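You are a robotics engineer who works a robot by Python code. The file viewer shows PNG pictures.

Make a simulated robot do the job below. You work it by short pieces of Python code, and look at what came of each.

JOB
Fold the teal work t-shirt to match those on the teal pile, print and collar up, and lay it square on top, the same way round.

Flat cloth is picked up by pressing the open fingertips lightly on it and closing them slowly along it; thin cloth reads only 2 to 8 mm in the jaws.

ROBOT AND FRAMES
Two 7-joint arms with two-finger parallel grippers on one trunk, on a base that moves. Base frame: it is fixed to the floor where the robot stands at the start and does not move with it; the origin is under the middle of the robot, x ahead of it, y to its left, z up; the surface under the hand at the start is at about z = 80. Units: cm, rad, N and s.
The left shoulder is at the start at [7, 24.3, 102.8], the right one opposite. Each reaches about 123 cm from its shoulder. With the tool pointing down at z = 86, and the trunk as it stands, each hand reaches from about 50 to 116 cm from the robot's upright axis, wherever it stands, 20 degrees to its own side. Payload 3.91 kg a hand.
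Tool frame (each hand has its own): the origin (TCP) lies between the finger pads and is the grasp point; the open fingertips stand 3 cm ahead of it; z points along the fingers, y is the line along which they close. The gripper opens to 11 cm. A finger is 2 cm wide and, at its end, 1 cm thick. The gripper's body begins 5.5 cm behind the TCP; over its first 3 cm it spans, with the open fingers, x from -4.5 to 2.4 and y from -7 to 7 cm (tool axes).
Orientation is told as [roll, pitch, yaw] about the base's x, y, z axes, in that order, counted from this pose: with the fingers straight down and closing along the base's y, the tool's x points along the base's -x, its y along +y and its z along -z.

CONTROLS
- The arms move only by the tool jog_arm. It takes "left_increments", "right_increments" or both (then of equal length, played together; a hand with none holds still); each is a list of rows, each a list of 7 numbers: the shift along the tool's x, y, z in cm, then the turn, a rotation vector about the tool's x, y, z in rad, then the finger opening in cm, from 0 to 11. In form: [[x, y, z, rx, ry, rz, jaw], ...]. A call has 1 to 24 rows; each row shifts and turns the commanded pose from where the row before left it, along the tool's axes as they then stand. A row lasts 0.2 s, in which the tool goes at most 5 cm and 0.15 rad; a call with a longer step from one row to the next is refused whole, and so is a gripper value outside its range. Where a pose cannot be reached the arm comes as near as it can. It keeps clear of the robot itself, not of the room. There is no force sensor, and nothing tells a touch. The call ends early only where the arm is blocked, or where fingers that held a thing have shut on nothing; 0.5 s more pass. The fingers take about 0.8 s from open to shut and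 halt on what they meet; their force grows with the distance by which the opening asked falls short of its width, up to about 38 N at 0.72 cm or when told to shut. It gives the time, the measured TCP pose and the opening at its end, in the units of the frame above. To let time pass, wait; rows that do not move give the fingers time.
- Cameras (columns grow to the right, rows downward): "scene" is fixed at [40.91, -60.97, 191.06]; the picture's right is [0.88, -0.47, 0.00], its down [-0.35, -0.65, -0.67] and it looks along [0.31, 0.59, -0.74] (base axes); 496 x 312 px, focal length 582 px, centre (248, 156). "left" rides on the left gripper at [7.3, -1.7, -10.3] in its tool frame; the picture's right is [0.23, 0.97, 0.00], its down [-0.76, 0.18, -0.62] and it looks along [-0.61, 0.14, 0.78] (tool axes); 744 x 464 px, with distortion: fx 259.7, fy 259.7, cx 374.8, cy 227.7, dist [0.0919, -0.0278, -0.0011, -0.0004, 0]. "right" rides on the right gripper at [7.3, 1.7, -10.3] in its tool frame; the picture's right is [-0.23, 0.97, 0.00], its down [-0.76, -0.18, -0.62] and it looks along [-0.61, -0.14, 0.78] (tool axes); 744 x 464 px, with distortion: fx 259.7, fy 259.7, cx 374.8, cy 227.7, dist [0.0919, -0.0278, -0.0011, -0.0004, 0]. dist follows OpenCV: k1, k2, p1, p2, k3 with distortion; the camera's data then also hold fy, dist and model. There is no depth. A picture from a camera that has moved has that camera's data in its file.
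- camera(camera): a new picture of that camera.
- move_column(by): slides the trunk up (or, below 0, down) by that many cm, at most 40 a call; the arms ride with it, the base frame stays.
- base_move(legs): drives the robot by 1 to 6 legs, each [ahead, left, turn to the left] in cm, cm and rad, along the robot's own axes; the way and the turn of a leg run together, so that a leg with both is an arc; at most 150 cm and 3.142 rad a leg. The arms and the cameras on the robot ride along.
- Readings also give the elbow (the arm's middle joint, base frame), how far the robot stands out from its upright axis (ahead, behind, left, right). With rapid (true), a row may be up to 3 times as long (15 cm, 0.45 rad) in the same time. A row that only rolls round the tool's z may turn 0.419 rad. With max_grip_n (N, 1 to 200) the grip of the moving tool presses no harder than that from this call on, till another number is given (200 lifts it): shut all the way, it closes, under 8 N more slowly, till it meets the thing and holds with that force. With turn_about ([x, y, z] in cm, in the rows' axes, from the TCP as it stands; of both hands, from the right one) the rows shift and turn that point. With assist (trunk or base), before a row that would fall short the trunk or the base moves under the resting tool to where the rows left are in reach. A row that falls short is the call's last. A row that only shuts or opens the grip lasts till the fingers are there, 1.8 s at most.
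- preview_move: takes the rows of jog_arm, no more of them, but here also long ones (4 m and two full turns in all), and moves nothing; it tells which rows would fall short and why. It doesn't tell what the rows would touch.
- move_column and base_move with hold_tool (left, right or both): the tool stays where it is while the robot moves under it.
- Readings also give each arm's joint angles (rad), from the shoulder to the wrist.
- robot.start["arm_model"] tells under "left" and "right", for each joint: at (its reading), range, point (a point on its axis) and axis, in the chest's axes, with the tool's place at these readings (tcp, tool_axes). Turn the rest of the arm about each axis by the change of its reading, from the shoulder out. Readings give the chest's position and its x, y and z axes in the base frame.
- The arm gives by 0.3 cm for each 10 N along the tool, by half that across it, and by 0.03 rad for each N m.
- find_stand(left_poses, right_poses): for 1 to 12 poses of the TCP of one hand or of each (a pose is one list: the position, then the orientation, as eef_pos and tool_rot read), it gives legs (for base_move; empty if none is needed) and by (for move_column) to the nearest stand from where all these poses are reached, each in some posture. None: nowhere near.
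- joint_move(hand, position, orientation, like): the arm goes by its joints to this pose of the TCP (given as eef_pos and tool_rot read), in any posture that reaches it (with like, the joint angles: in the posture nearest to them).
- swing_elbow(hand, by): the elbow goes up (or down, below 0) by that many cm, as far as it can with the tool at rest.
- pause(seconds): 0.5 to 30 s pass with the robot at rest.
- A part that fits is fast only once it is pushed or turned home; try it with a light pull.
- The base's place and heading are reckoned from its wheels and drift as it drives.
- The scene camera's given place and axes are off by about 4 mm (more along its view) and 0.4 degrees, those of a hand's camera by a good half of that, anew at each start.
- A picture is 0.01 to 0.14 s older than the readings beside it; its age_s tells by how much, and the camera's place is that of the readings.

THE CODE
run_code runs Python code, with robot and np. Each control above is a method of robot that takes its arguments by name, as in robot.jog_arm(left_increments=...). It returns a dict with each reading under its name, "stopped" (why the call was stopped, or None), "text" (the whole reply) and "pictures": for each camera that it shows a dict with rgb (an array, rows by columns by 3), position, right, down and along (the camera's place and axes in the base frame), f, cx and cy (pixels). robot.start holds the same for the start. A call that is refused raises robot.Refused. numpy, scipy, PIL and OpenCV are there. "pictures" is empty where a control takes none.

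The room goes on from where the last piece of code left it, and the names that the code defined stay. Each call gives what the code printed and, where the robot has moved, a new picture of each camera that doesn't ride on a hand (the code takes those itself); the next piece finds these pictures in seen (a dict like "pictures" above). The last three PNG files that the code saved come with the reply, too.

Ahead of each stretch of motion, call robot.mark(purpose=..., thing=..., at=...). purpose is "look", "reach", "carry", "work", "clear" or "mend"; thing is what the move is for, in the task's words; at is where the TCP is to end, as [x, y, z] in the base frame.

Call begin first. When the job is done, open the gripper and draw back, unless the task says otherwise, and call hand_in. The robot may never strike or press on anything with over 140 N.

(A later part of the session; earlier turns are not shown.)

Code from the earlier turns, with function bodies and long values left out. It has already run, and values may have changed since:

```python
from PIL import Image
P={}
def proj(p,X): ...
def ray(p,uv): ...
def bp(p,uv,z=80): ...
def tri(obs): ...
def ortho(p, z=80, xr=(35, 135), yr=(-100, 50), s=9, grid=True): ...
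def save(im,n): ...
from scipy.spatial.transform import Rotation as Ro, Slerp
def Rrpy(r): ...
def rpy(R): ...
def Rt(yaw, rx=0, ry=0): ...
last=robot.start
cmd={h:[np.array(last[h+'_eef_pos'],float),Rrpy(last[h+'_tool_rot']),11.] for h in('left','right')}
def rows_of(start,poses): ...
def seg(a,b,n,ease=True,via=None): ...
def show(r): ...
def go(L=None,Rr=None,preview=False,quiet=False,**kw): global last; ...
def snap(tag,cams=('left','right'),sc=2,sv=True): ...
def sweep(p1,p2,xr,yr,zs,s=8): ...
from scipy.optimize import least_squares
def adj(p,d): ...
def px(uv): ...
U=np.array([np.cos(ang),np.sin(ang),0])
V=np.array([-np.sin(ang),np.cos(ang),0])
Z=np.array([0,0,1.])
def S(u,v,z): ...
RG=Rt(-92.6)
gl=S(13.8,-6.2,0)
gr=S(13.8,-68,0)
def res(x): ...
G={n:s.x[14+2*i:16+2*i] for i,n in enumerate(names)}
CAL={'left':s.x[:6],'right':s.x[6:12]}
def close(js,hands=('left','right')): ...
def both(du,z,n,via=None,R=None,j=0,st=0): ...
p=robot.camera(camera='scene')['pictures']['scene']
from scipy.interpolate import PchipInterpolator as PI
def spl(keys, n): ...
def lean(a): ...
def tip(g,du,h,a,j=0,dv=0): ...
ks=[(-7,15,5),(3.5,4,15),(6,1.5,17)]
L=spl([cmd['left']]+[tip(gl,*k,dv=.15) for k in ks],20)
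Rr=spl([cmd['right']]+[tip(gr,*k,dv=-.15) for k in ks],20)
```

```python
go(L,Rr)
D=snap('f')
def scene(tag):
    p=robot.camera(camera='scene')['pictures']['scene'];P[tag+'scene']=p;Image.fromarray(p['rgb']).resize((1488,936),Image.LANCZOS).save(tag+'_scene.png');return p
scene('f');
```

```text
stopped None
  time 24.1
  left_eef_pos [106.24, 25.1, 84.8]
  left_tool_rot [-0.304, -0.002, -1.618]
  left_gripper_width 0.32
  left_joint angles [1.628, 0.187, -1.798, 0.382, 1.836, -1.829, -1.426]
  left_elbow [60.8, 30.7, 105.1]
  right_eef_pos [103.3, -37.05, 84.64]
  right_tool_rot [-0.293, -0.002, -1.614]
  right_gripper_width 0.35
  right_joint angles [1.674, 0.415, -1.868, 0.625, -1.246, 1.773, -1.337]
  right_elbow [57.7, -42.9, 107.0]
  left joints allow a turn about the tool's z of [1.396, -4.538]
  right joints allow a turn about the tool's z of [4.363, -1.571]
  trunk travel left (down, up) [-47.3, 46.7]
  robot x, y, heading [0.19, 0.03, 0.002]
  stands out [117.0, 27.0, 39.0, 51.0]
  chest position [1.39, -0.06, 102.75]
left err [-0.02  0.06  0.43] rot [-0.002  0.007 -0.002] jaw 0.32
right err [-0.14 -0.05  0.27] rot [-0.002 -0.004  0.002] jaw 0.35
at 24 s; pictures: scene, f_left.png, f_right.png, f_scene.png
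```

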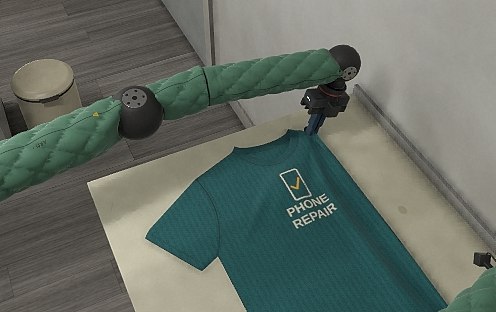

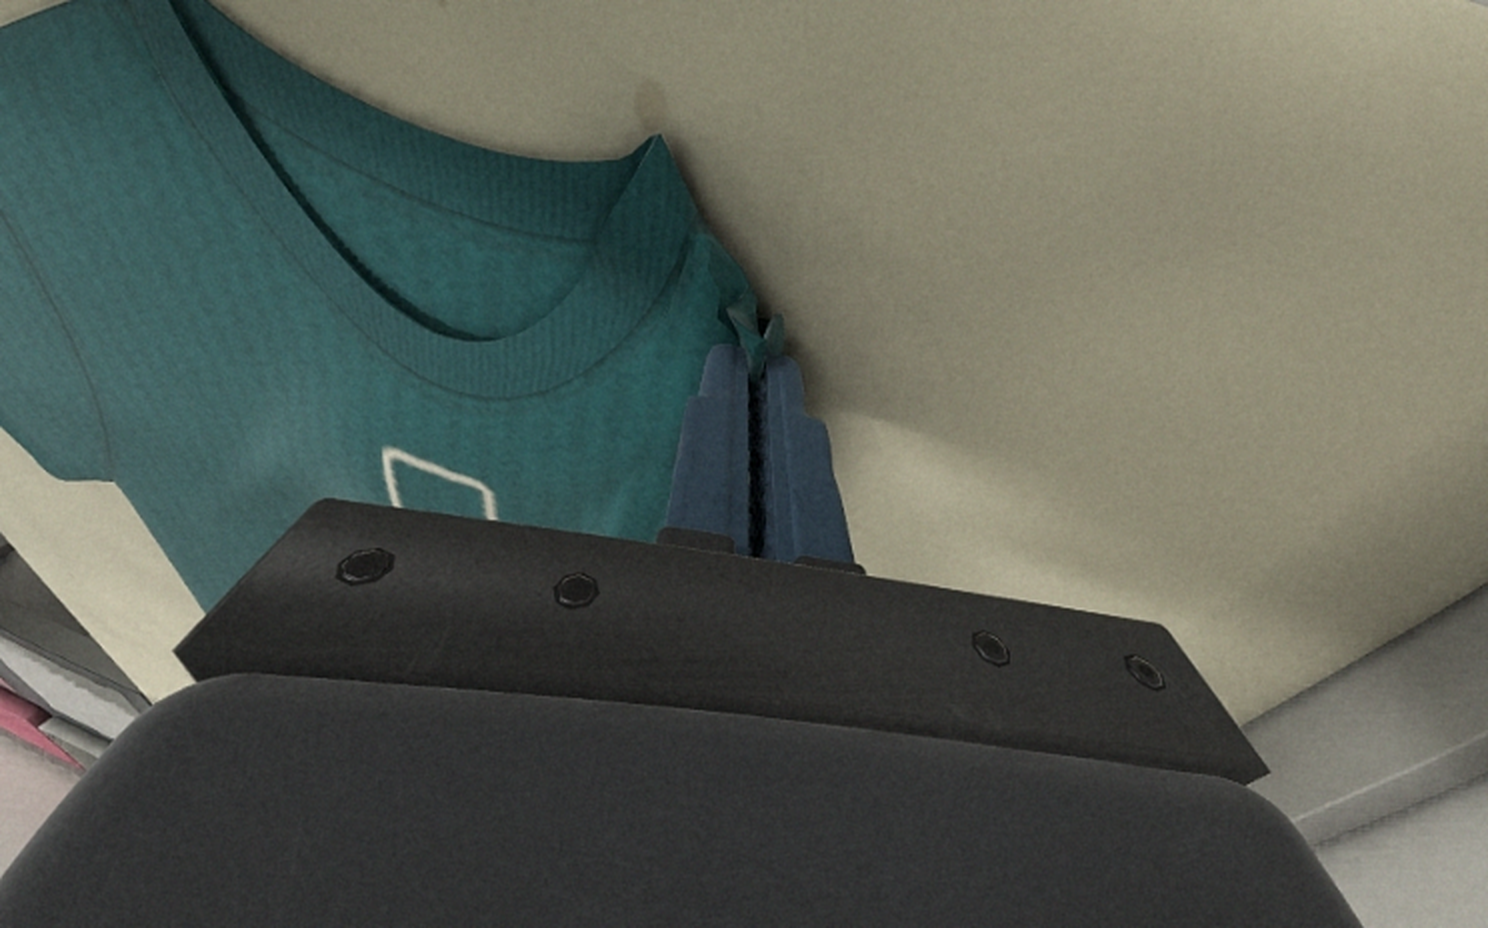

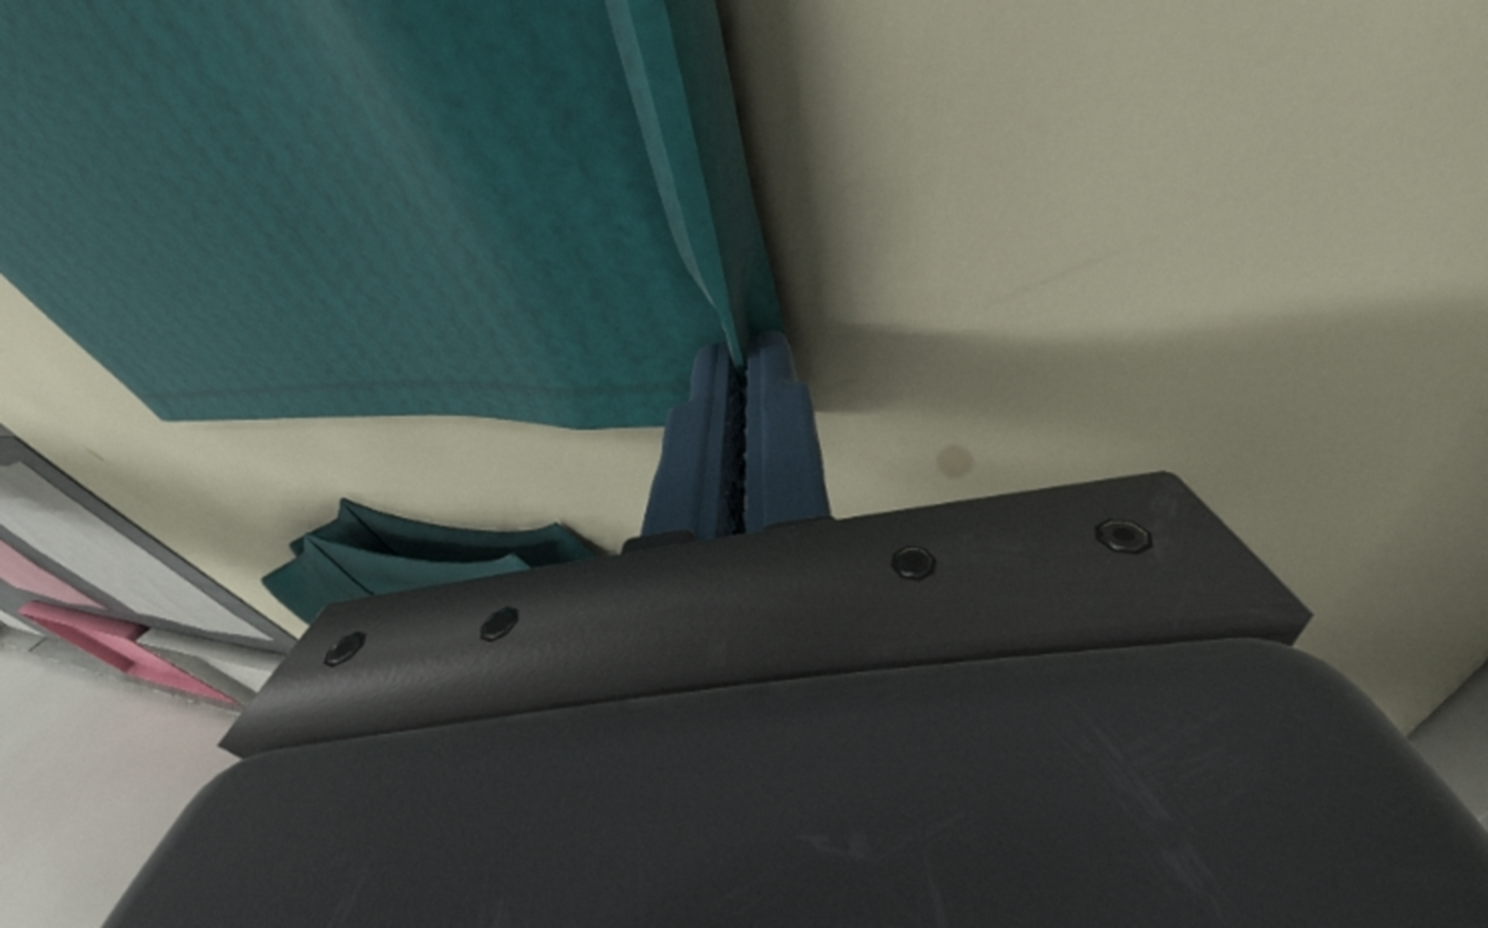

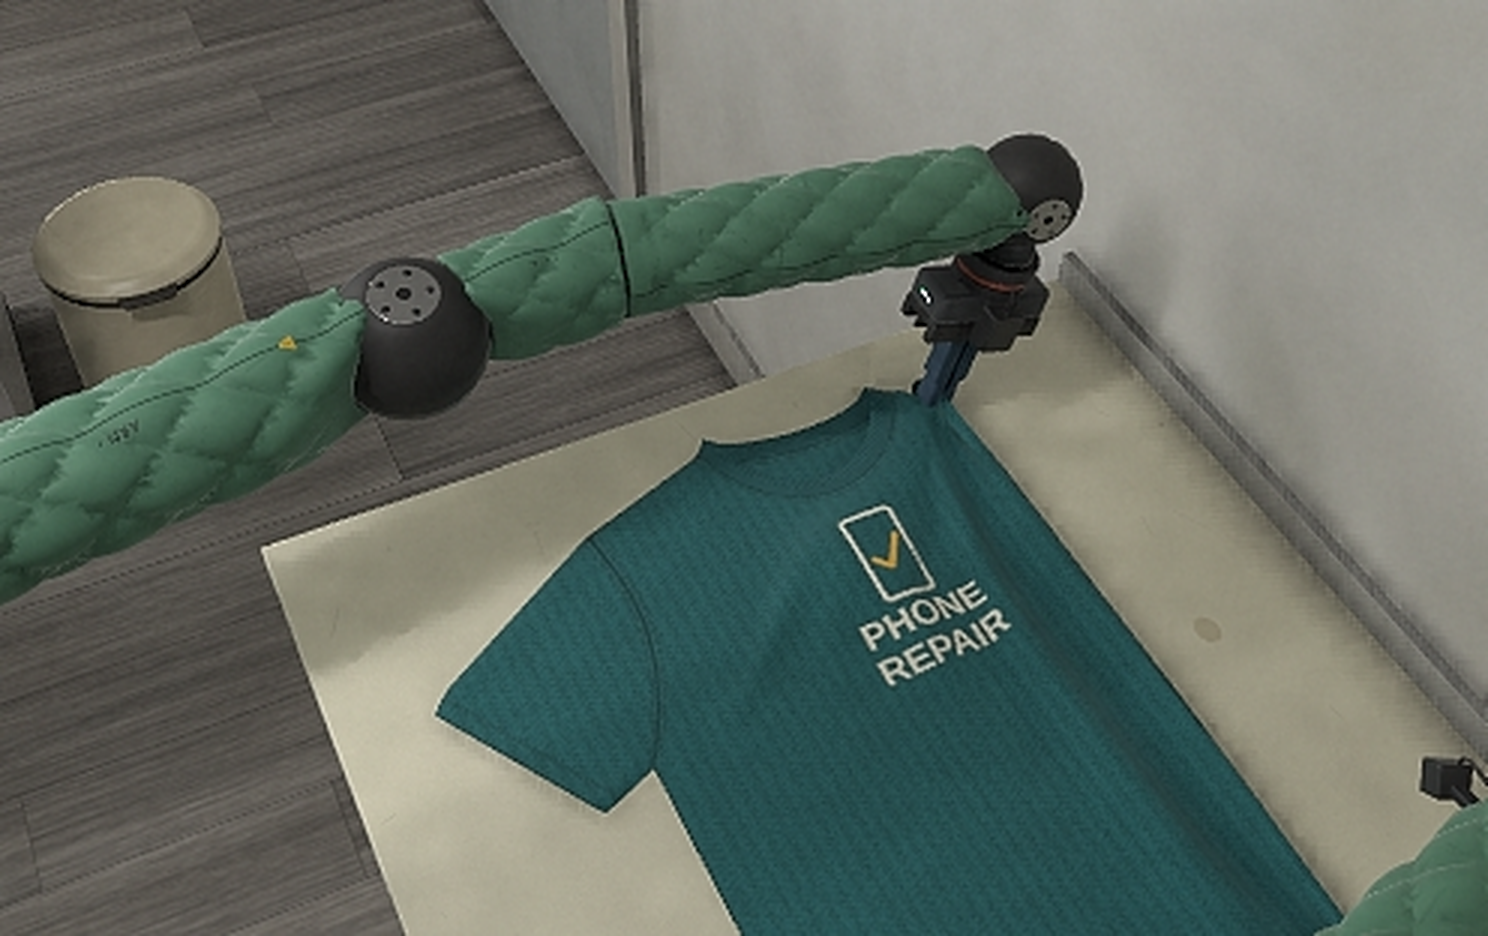

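```python
def rel(h,d,j): return [cmd[h][0]+np.asarray(d,float),cmd[h][1],j]
robot.mark(purpose='clear',thing='teal t-shirt, far fold',at=list(cmd['left'][0]+6*Z))
A={h:[rel(h,0*Z,1.5),rel(h,0*Z,3),rel(h,.2*Z,4),rel(h,.8*Z,4.5),rel(h,2.2*Z,5),rel(h,4.5*Z-.5*U,5)] for h in cmd}
L=A['left']+spl([A['left'][-1],[gl-2*U+95*Z,lean(8),5],[gl-19*U+99*Z,RG,5]],10)
Rr=A['right']+spl([A['right'][-1],[gr-2*U+95*Z,lean(8),5],[gr-19*U+99*Z,RG,5]],10)
go(L[:6],Rr[:6],quiet=True)
robot.mark(purpose='reach',thing='teal t-shirt, near fold line at shoulder and hem',at=list(gl-20*U+83.2*Z))
go(L[6:],Rr[6:],quiet=True)
D=snap('g');p=scene('g')
```

```text
left err [-0.24  0.07  0.38] rot [-0.003  0.001 -0.002] jaw 5.02
right err [-0.22 -0.01  0.27] rot [0.004 0.001 0.002] jaw 5.05
left err [-0.45 -0.03  0.33] rot [ 0.002 -0.002 -0.002] jaw 5.02
right err [-0.27 -0.03  0.28] rot [-0.002  0.     0.   ] jaw 5.05
at 30 s; pictures: scene, g_left.png, g_right.png, g_scene.png
```

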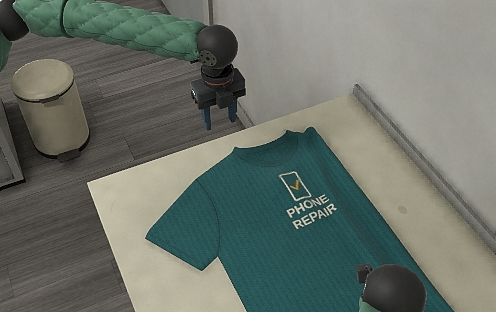

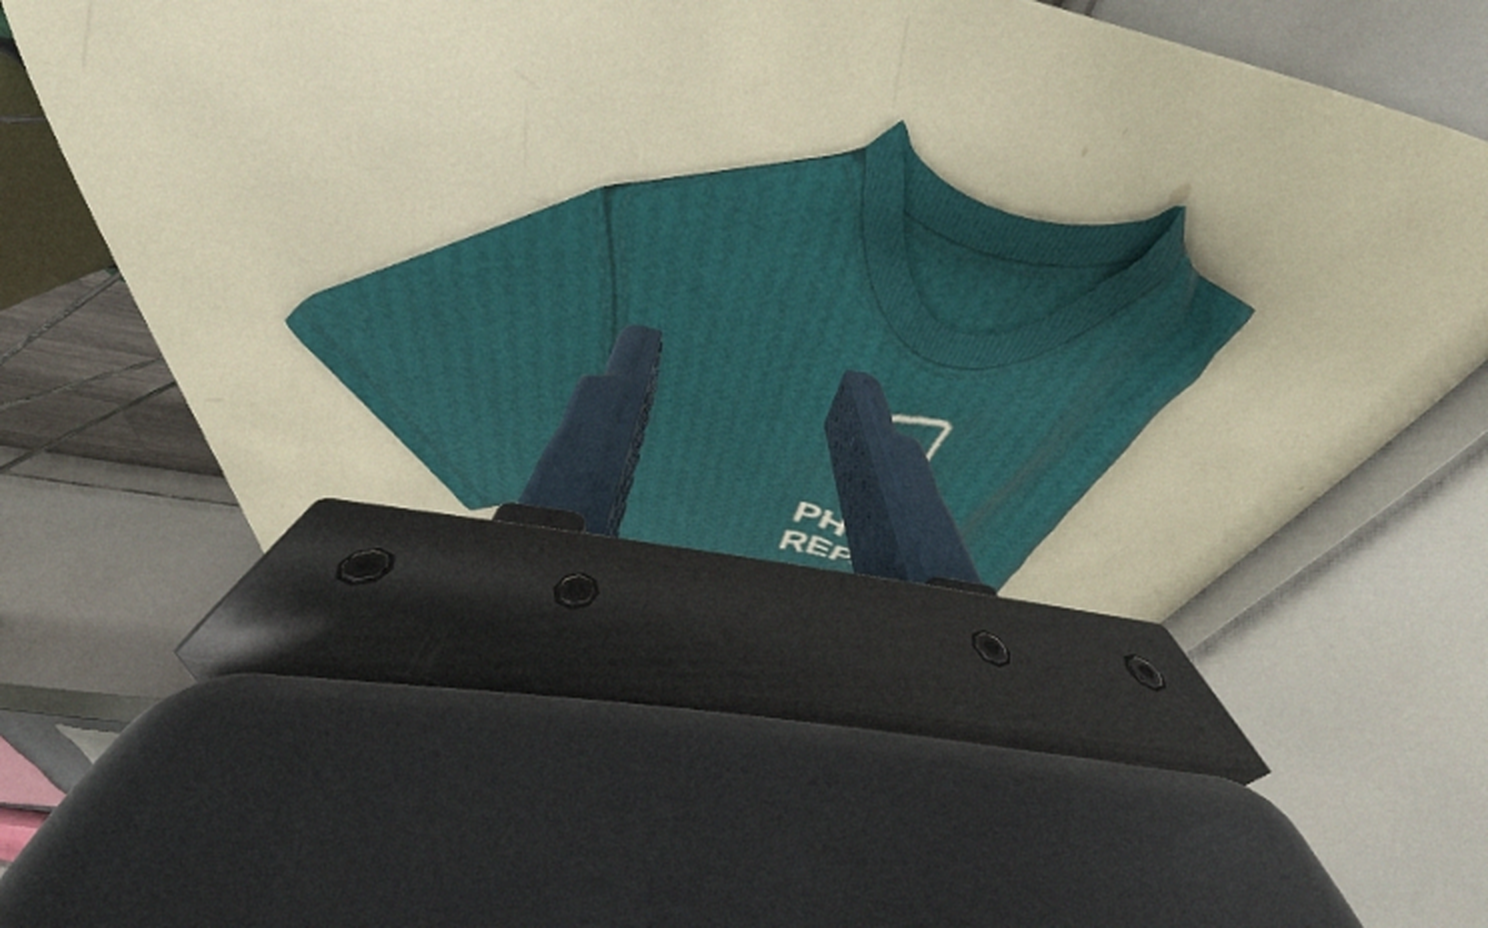

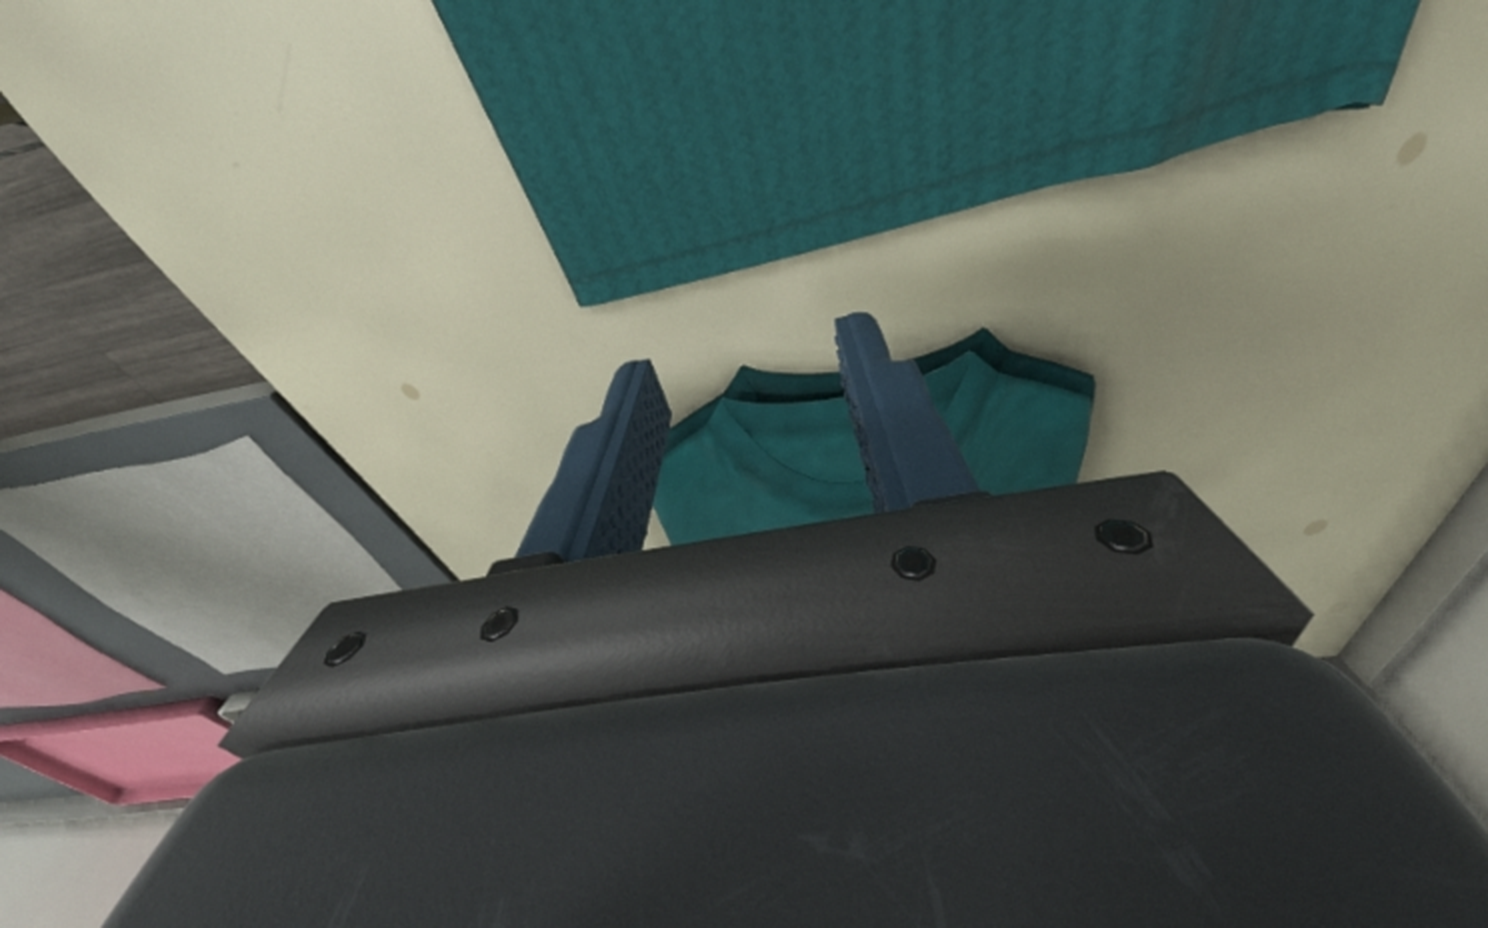

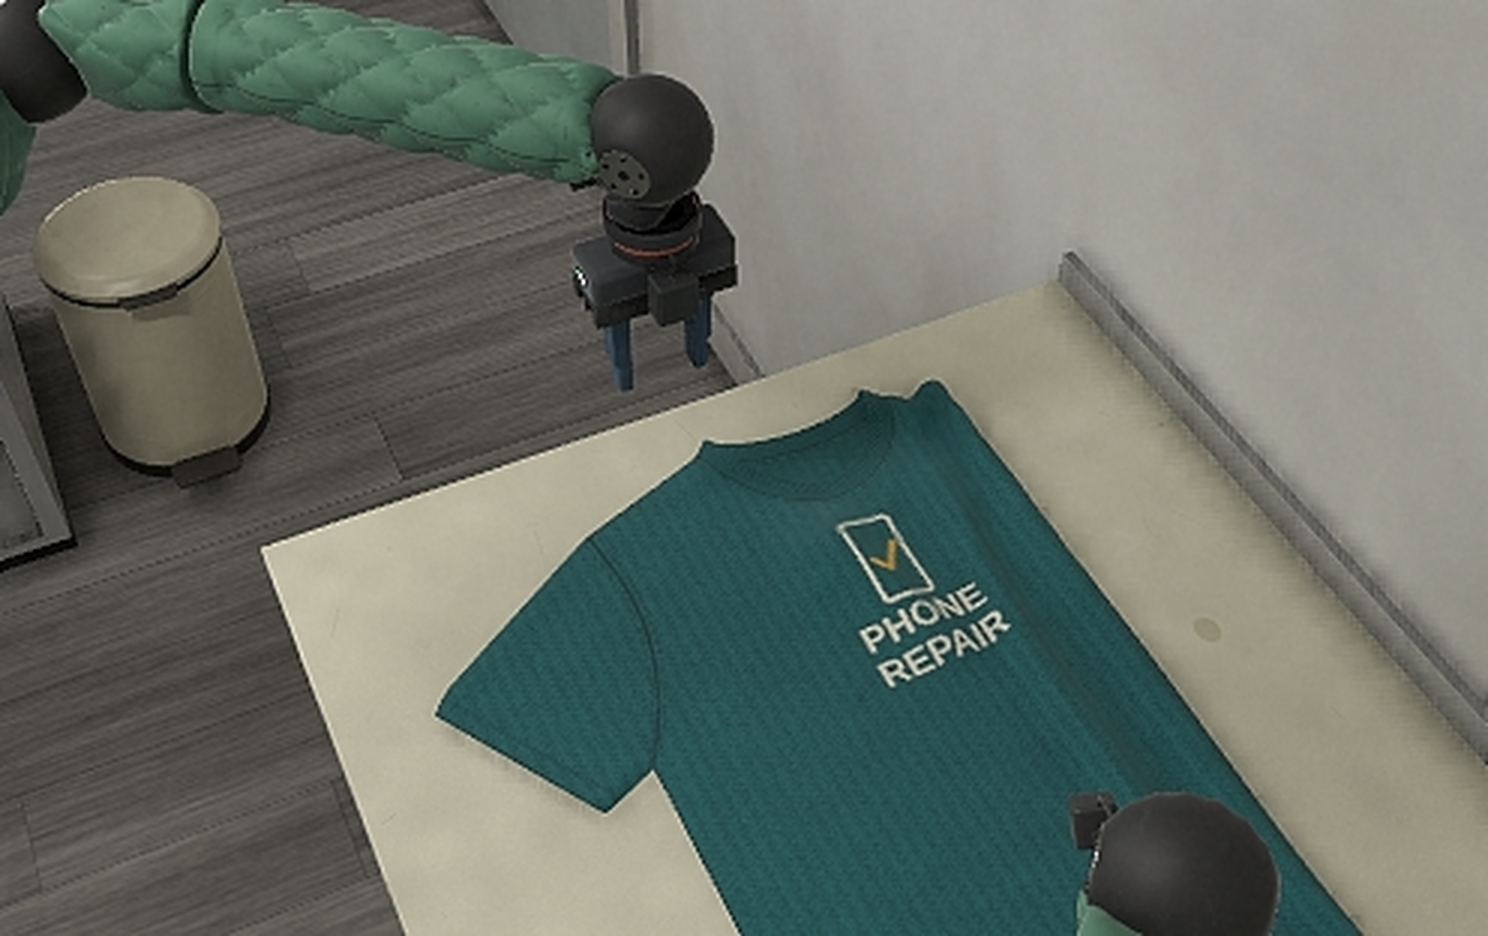

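```python
def cp(k):
    for h in('left','right','scene'):
        if k.endswith(h): return adj(P[k],CAL[h])
# scene camera fit from the flat shirt's corners (first picture, 2x)
SF={'colF':(519,274),'colN':(411,311),'pitF':(751,384),'pitN':(369,540),'shF':(632,272),'shN':(331,378),'spot':(570,260),'tick':(536,406)}
def rs(d):
    r=list(d[:3]/.5)+list(d[3:]/.007)
    for n,uv in SF.items(): r+=list((proj(adj(P['scene'],d),np.r_[G[n],80.04 if n=='spot' else 80.4])-np.array(px(uv)))/.6)
    return np.array(r)
s2=least_squares(rs,np.zeros(6));CAL['scene']=s2.x;print(s2.x,s2.cost)
def m(k,uv,z=80.4,sc=2): return np.round(bp(cp(k),((uv[0]+.5)/sc-.5,(uv[1]+.5)/sc-.5),z),2)
print('colN',m('gleft',(903,121)),'colF',m('gleft',(1185,206),81),'shN',m('gleft',(603,186)),'neckN',m('gleft',(864,148)),'slvN',m('gleft',(286,320)))
print('far corner',tri([(cp('gleft'),px((1254,310))),(cp('gscene'),(935/3,381/3))]))
print('hemN',m('gright',(581,306)),'hem far',m('gright',(1382,104),81),'pitN',m('gscene',(654,769),sc=3),'colN',m('gscene',(704,440),sc=3))
print('far edge',[m('gscene',uv,81.5,3) for uv in[(1060,540),(1200,727),(1360,930)]],[m('gleft',uv,81.3) for uv in [(1170,402),(1010,580)]],m('gright',(1418,2),81.3))
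for k in('gscene','gleft','gright'): save(ortho(cp(k),80.8,(50,115),(-55,40),12),k+'_o.png')
```

```text
[-0.0963 -0.1044 -0.2184 -0.0059  0.0023  0.0066] 11.516268878644688
colN [86.28 31.34 80.4 ] colF [100.97  30.15  81.  ] shN [72.56 26.19 80.4 ] neckN [84.84 30.04 80.4 ] slvN [55.21 15.67 80.4 ]
far corner (array([106.3733,  26.3645,  82.6505]), [0.13641463407356522, 0.13641463407358242])
hemN [ 66.45 -37.86  80.4 ] hem far [104.85 -39.26  81.  ] pitN [67.6   3.87 80.4 ] colN [86.1  31.62 80.4 ]
far edge [array([106.07,   7.04,  81.5 ]), array([104.79, -12.81,  81.5 ]), array([104.1 , -31.11,  81.5 ])] [array([107.61,  19.98,  81.3 ]), array([106.54,   1.94,  81.3 ])] [104.65 -35.55  81.3 ]
at 30 s; pictures: gscene_o.png, gleft_o.png, gright_o.png
```

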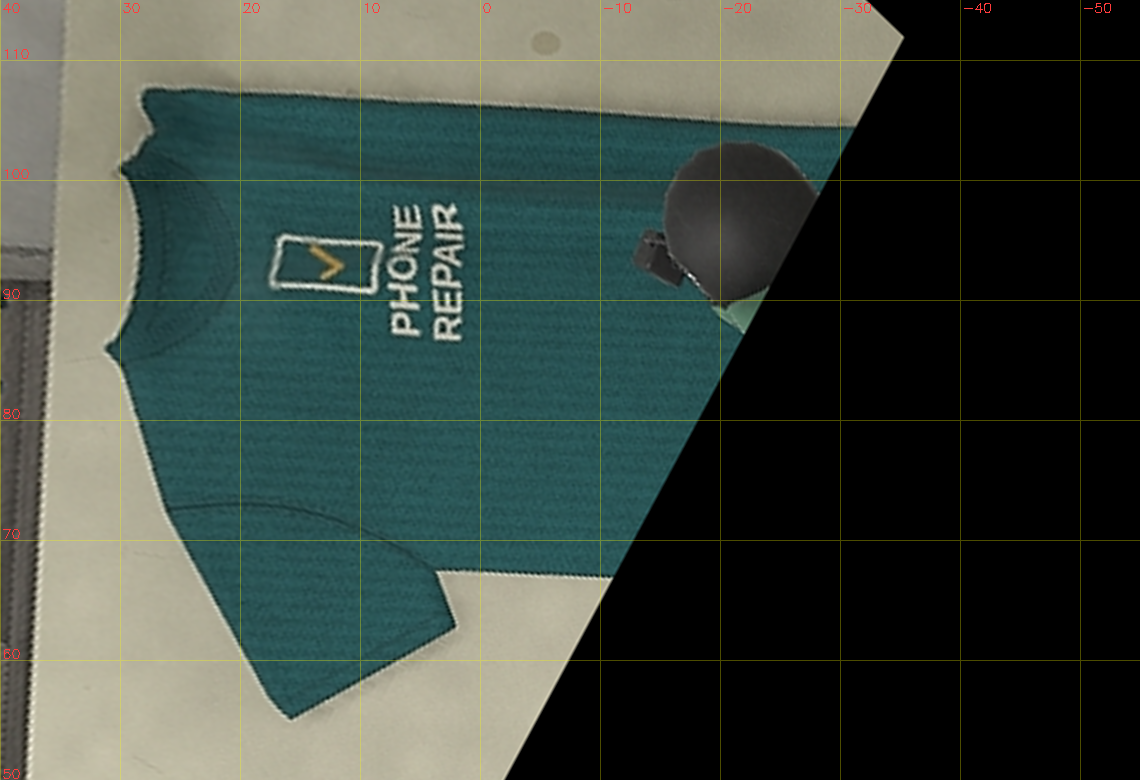

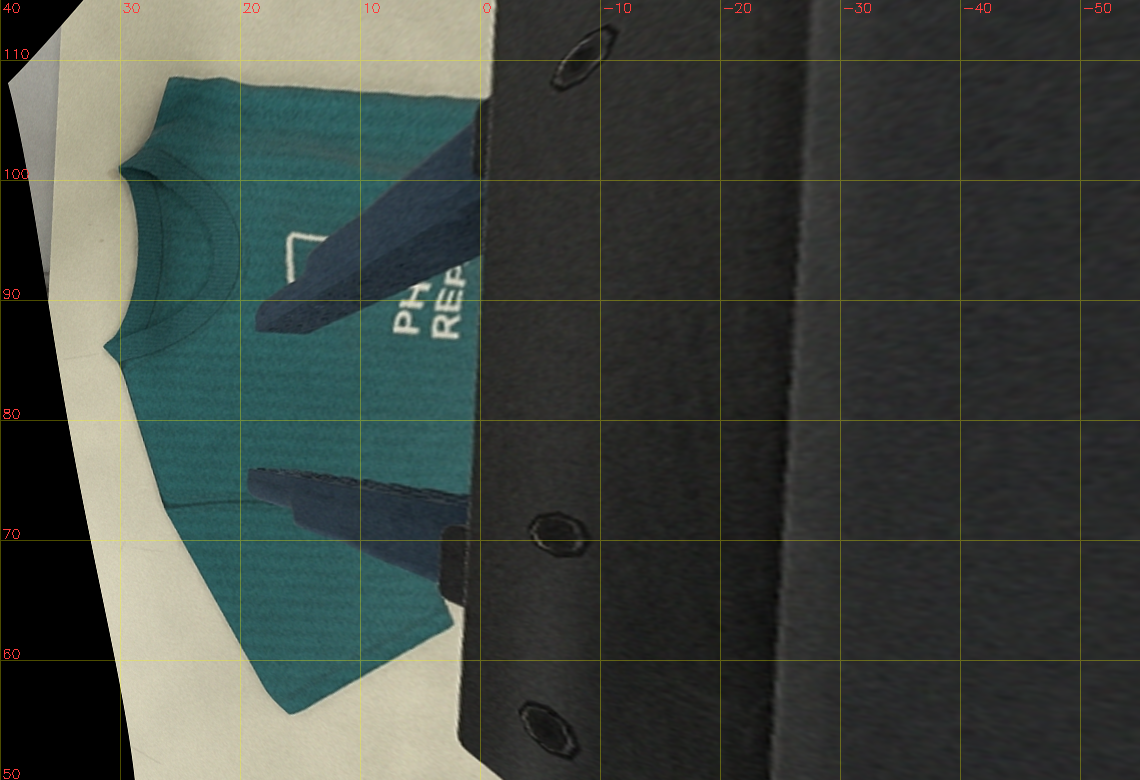

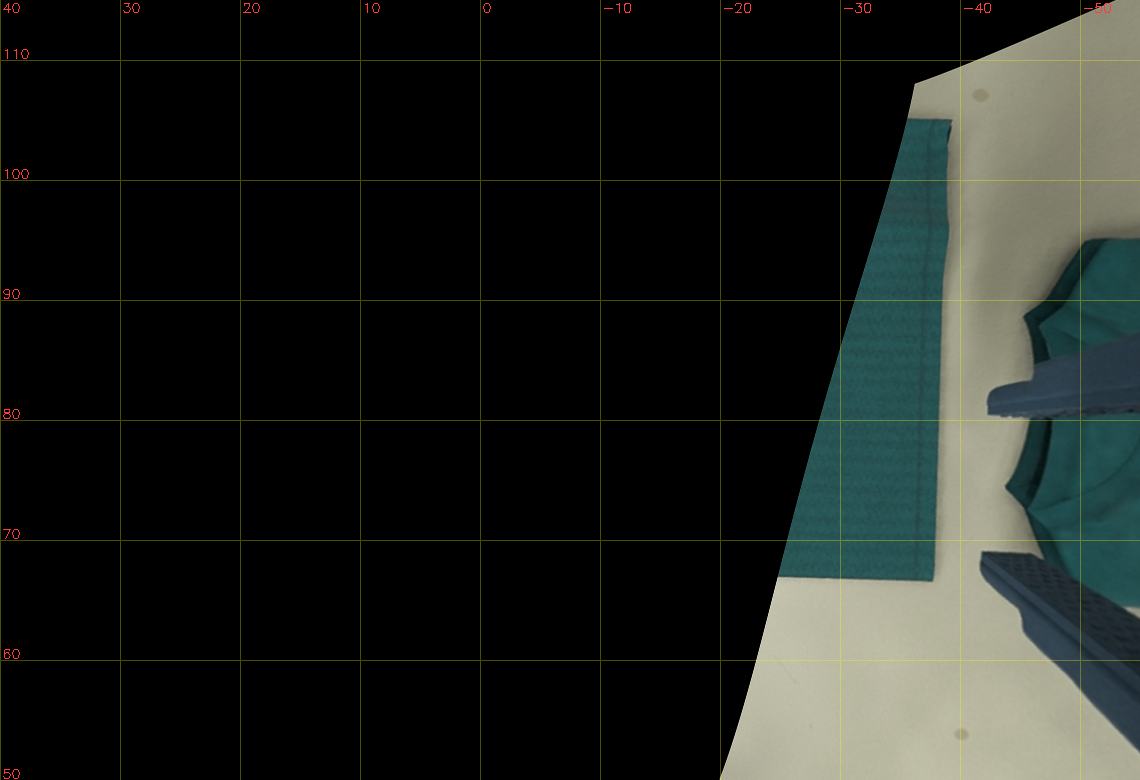

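```python
def resync():
    for h in cmd: cmd[h][0]=np.array(last[h+'_eef_pos'],float)
resync()
O=np.array([94.03,31.07,0])
gl=S(-13.8,-6.2,0);gr=S(-13.65,-67.75,0)
print(gl,gr)
L=spl([cmd['left'],[gl+88*Z,RG,5],[gl+83.1*Z,RG,5]],10)
Rr=spl([cmd['right'],[gr+88*Z,RG,5],[gr+83.1*Z,RG,5]],10)
go(L,Rr,quiet=True)
D=snap('h');p=scene('h')
```

```text
[79.963  25.5024  0.    ] [ 77.3207 -35.9911   0.    ]
left err [0.08 0.09 0.18] rot [ 0.002 -0.003 -0.002] jaw 5.02
right err [-0.04  0.06  0.15] rot [-0.002  0.     0.   ] jaw 5.05
at 33 s; pictures: scene, h_left.png, h_right.png, h_scene.png
```

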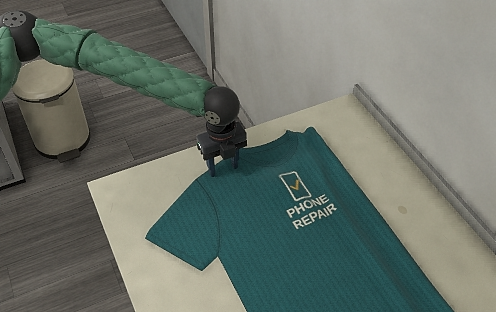

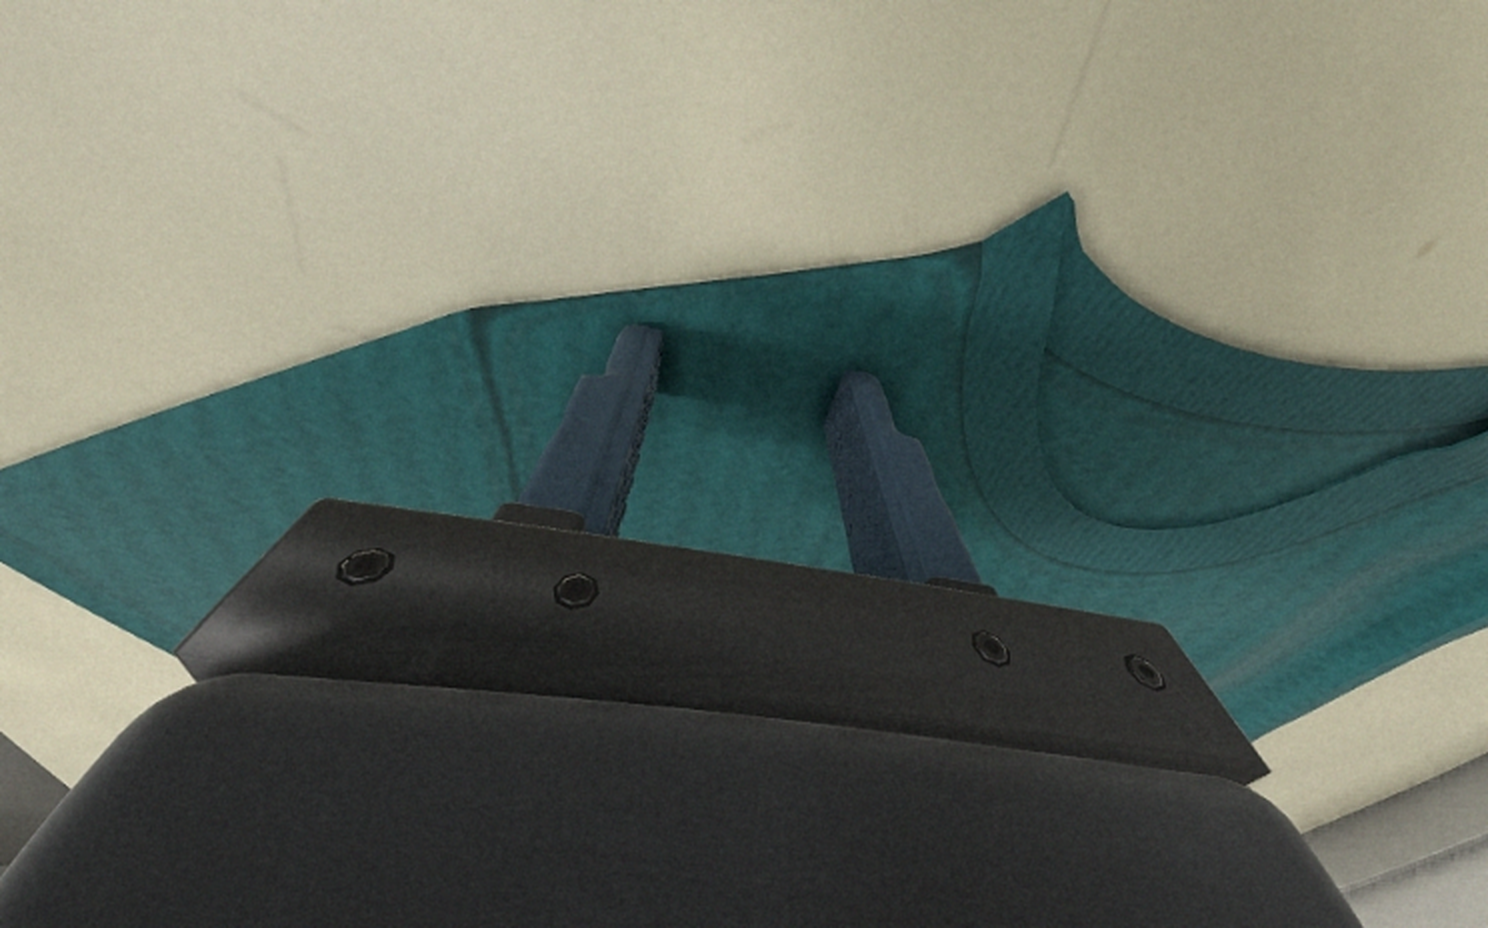

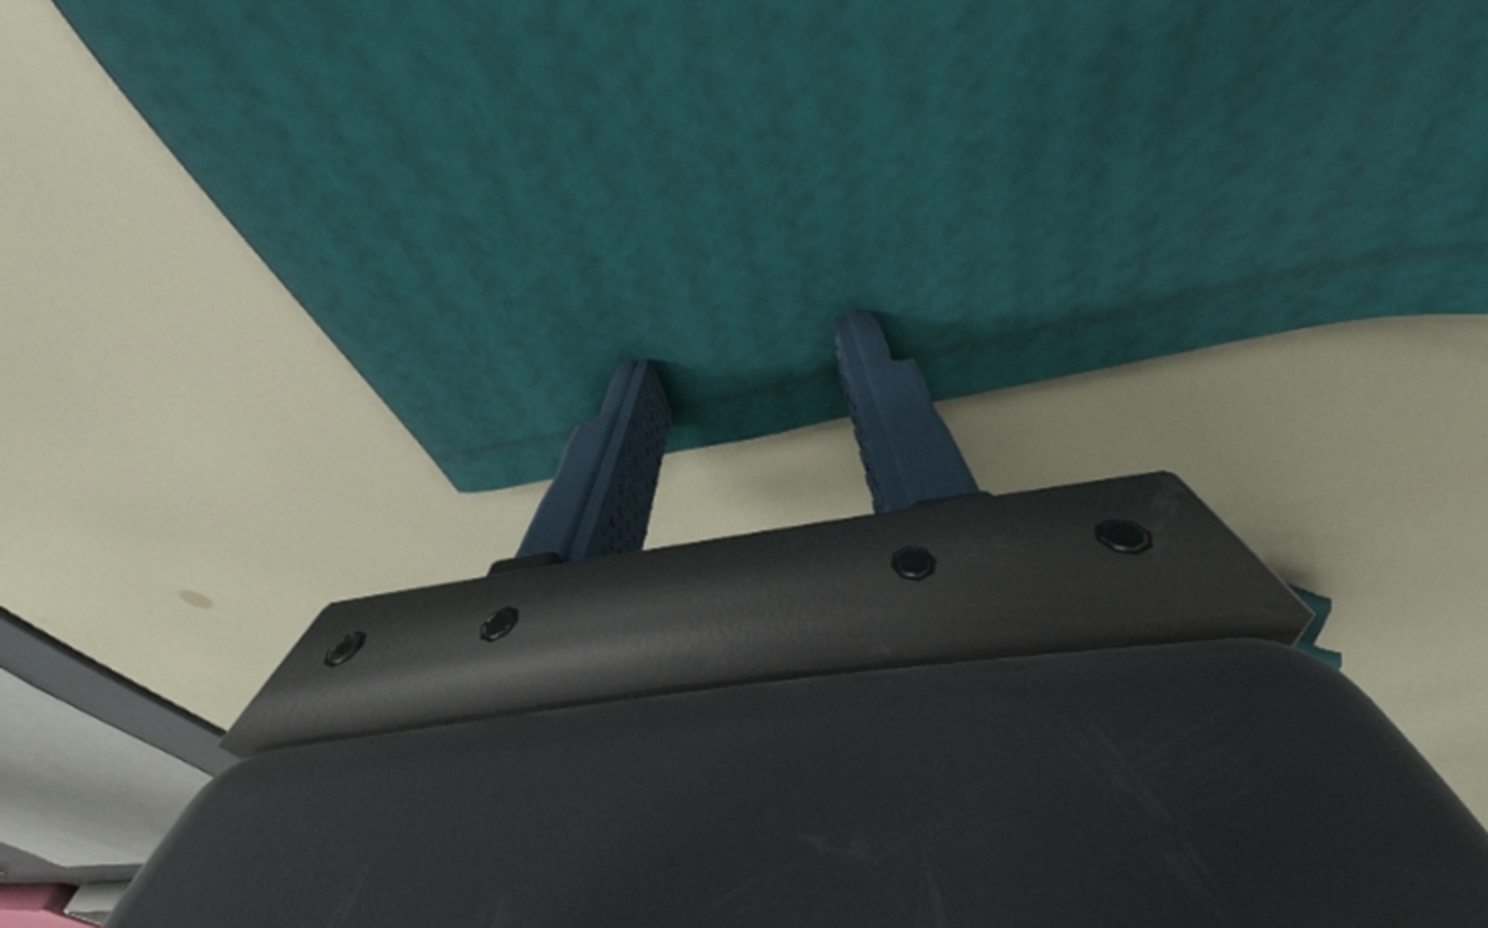

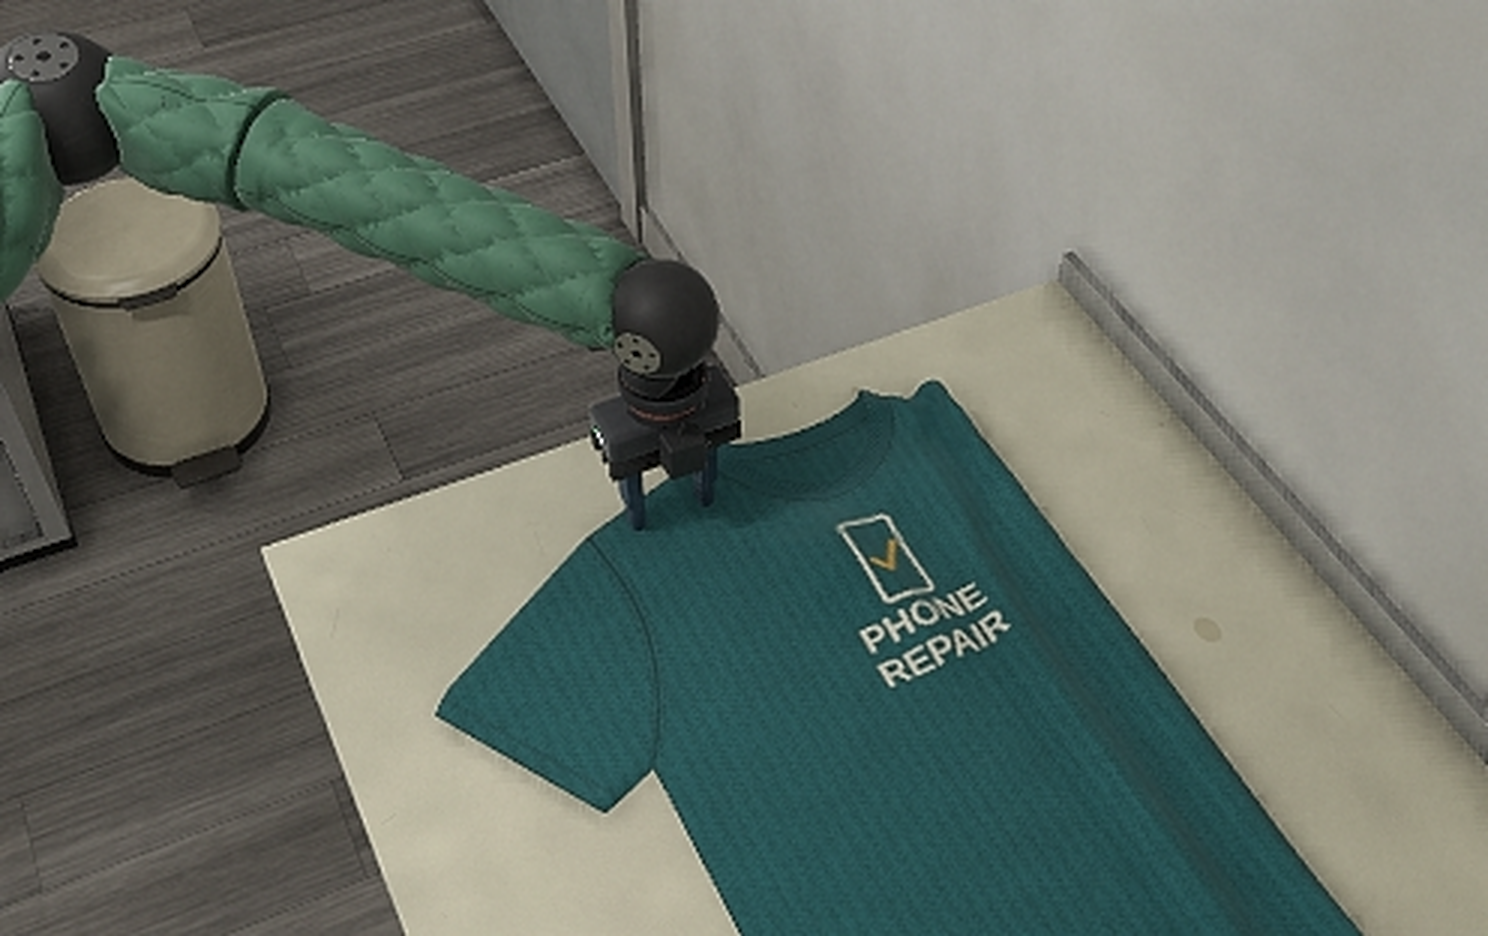

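```python
js=[4.4,3.9,3.4,2.9,2.4,1.9,1.4,0.7,0,0]
sh=[0.2,.45,.7,.95,1.2,1.45,1.7,2.0,2.25,2.3]
A={h:[rel(h,s_*U,j) for s_,j in zip(sh,js)] for h in cmd}
go(A['left'],A['right'],quiet=True)
D=snap('i');p=scene('i')
```

```text
left err [0.05 0.06 0.19] rot [-0.002  0.    -0.002] jaw 0.64
right err [-0.07  0.04  0.16] rot [ 0.002 -0.     0.002] jaw 0.35
at 35 s; pictures: scene, i_left.png, i_right.png, i_scene.png
```

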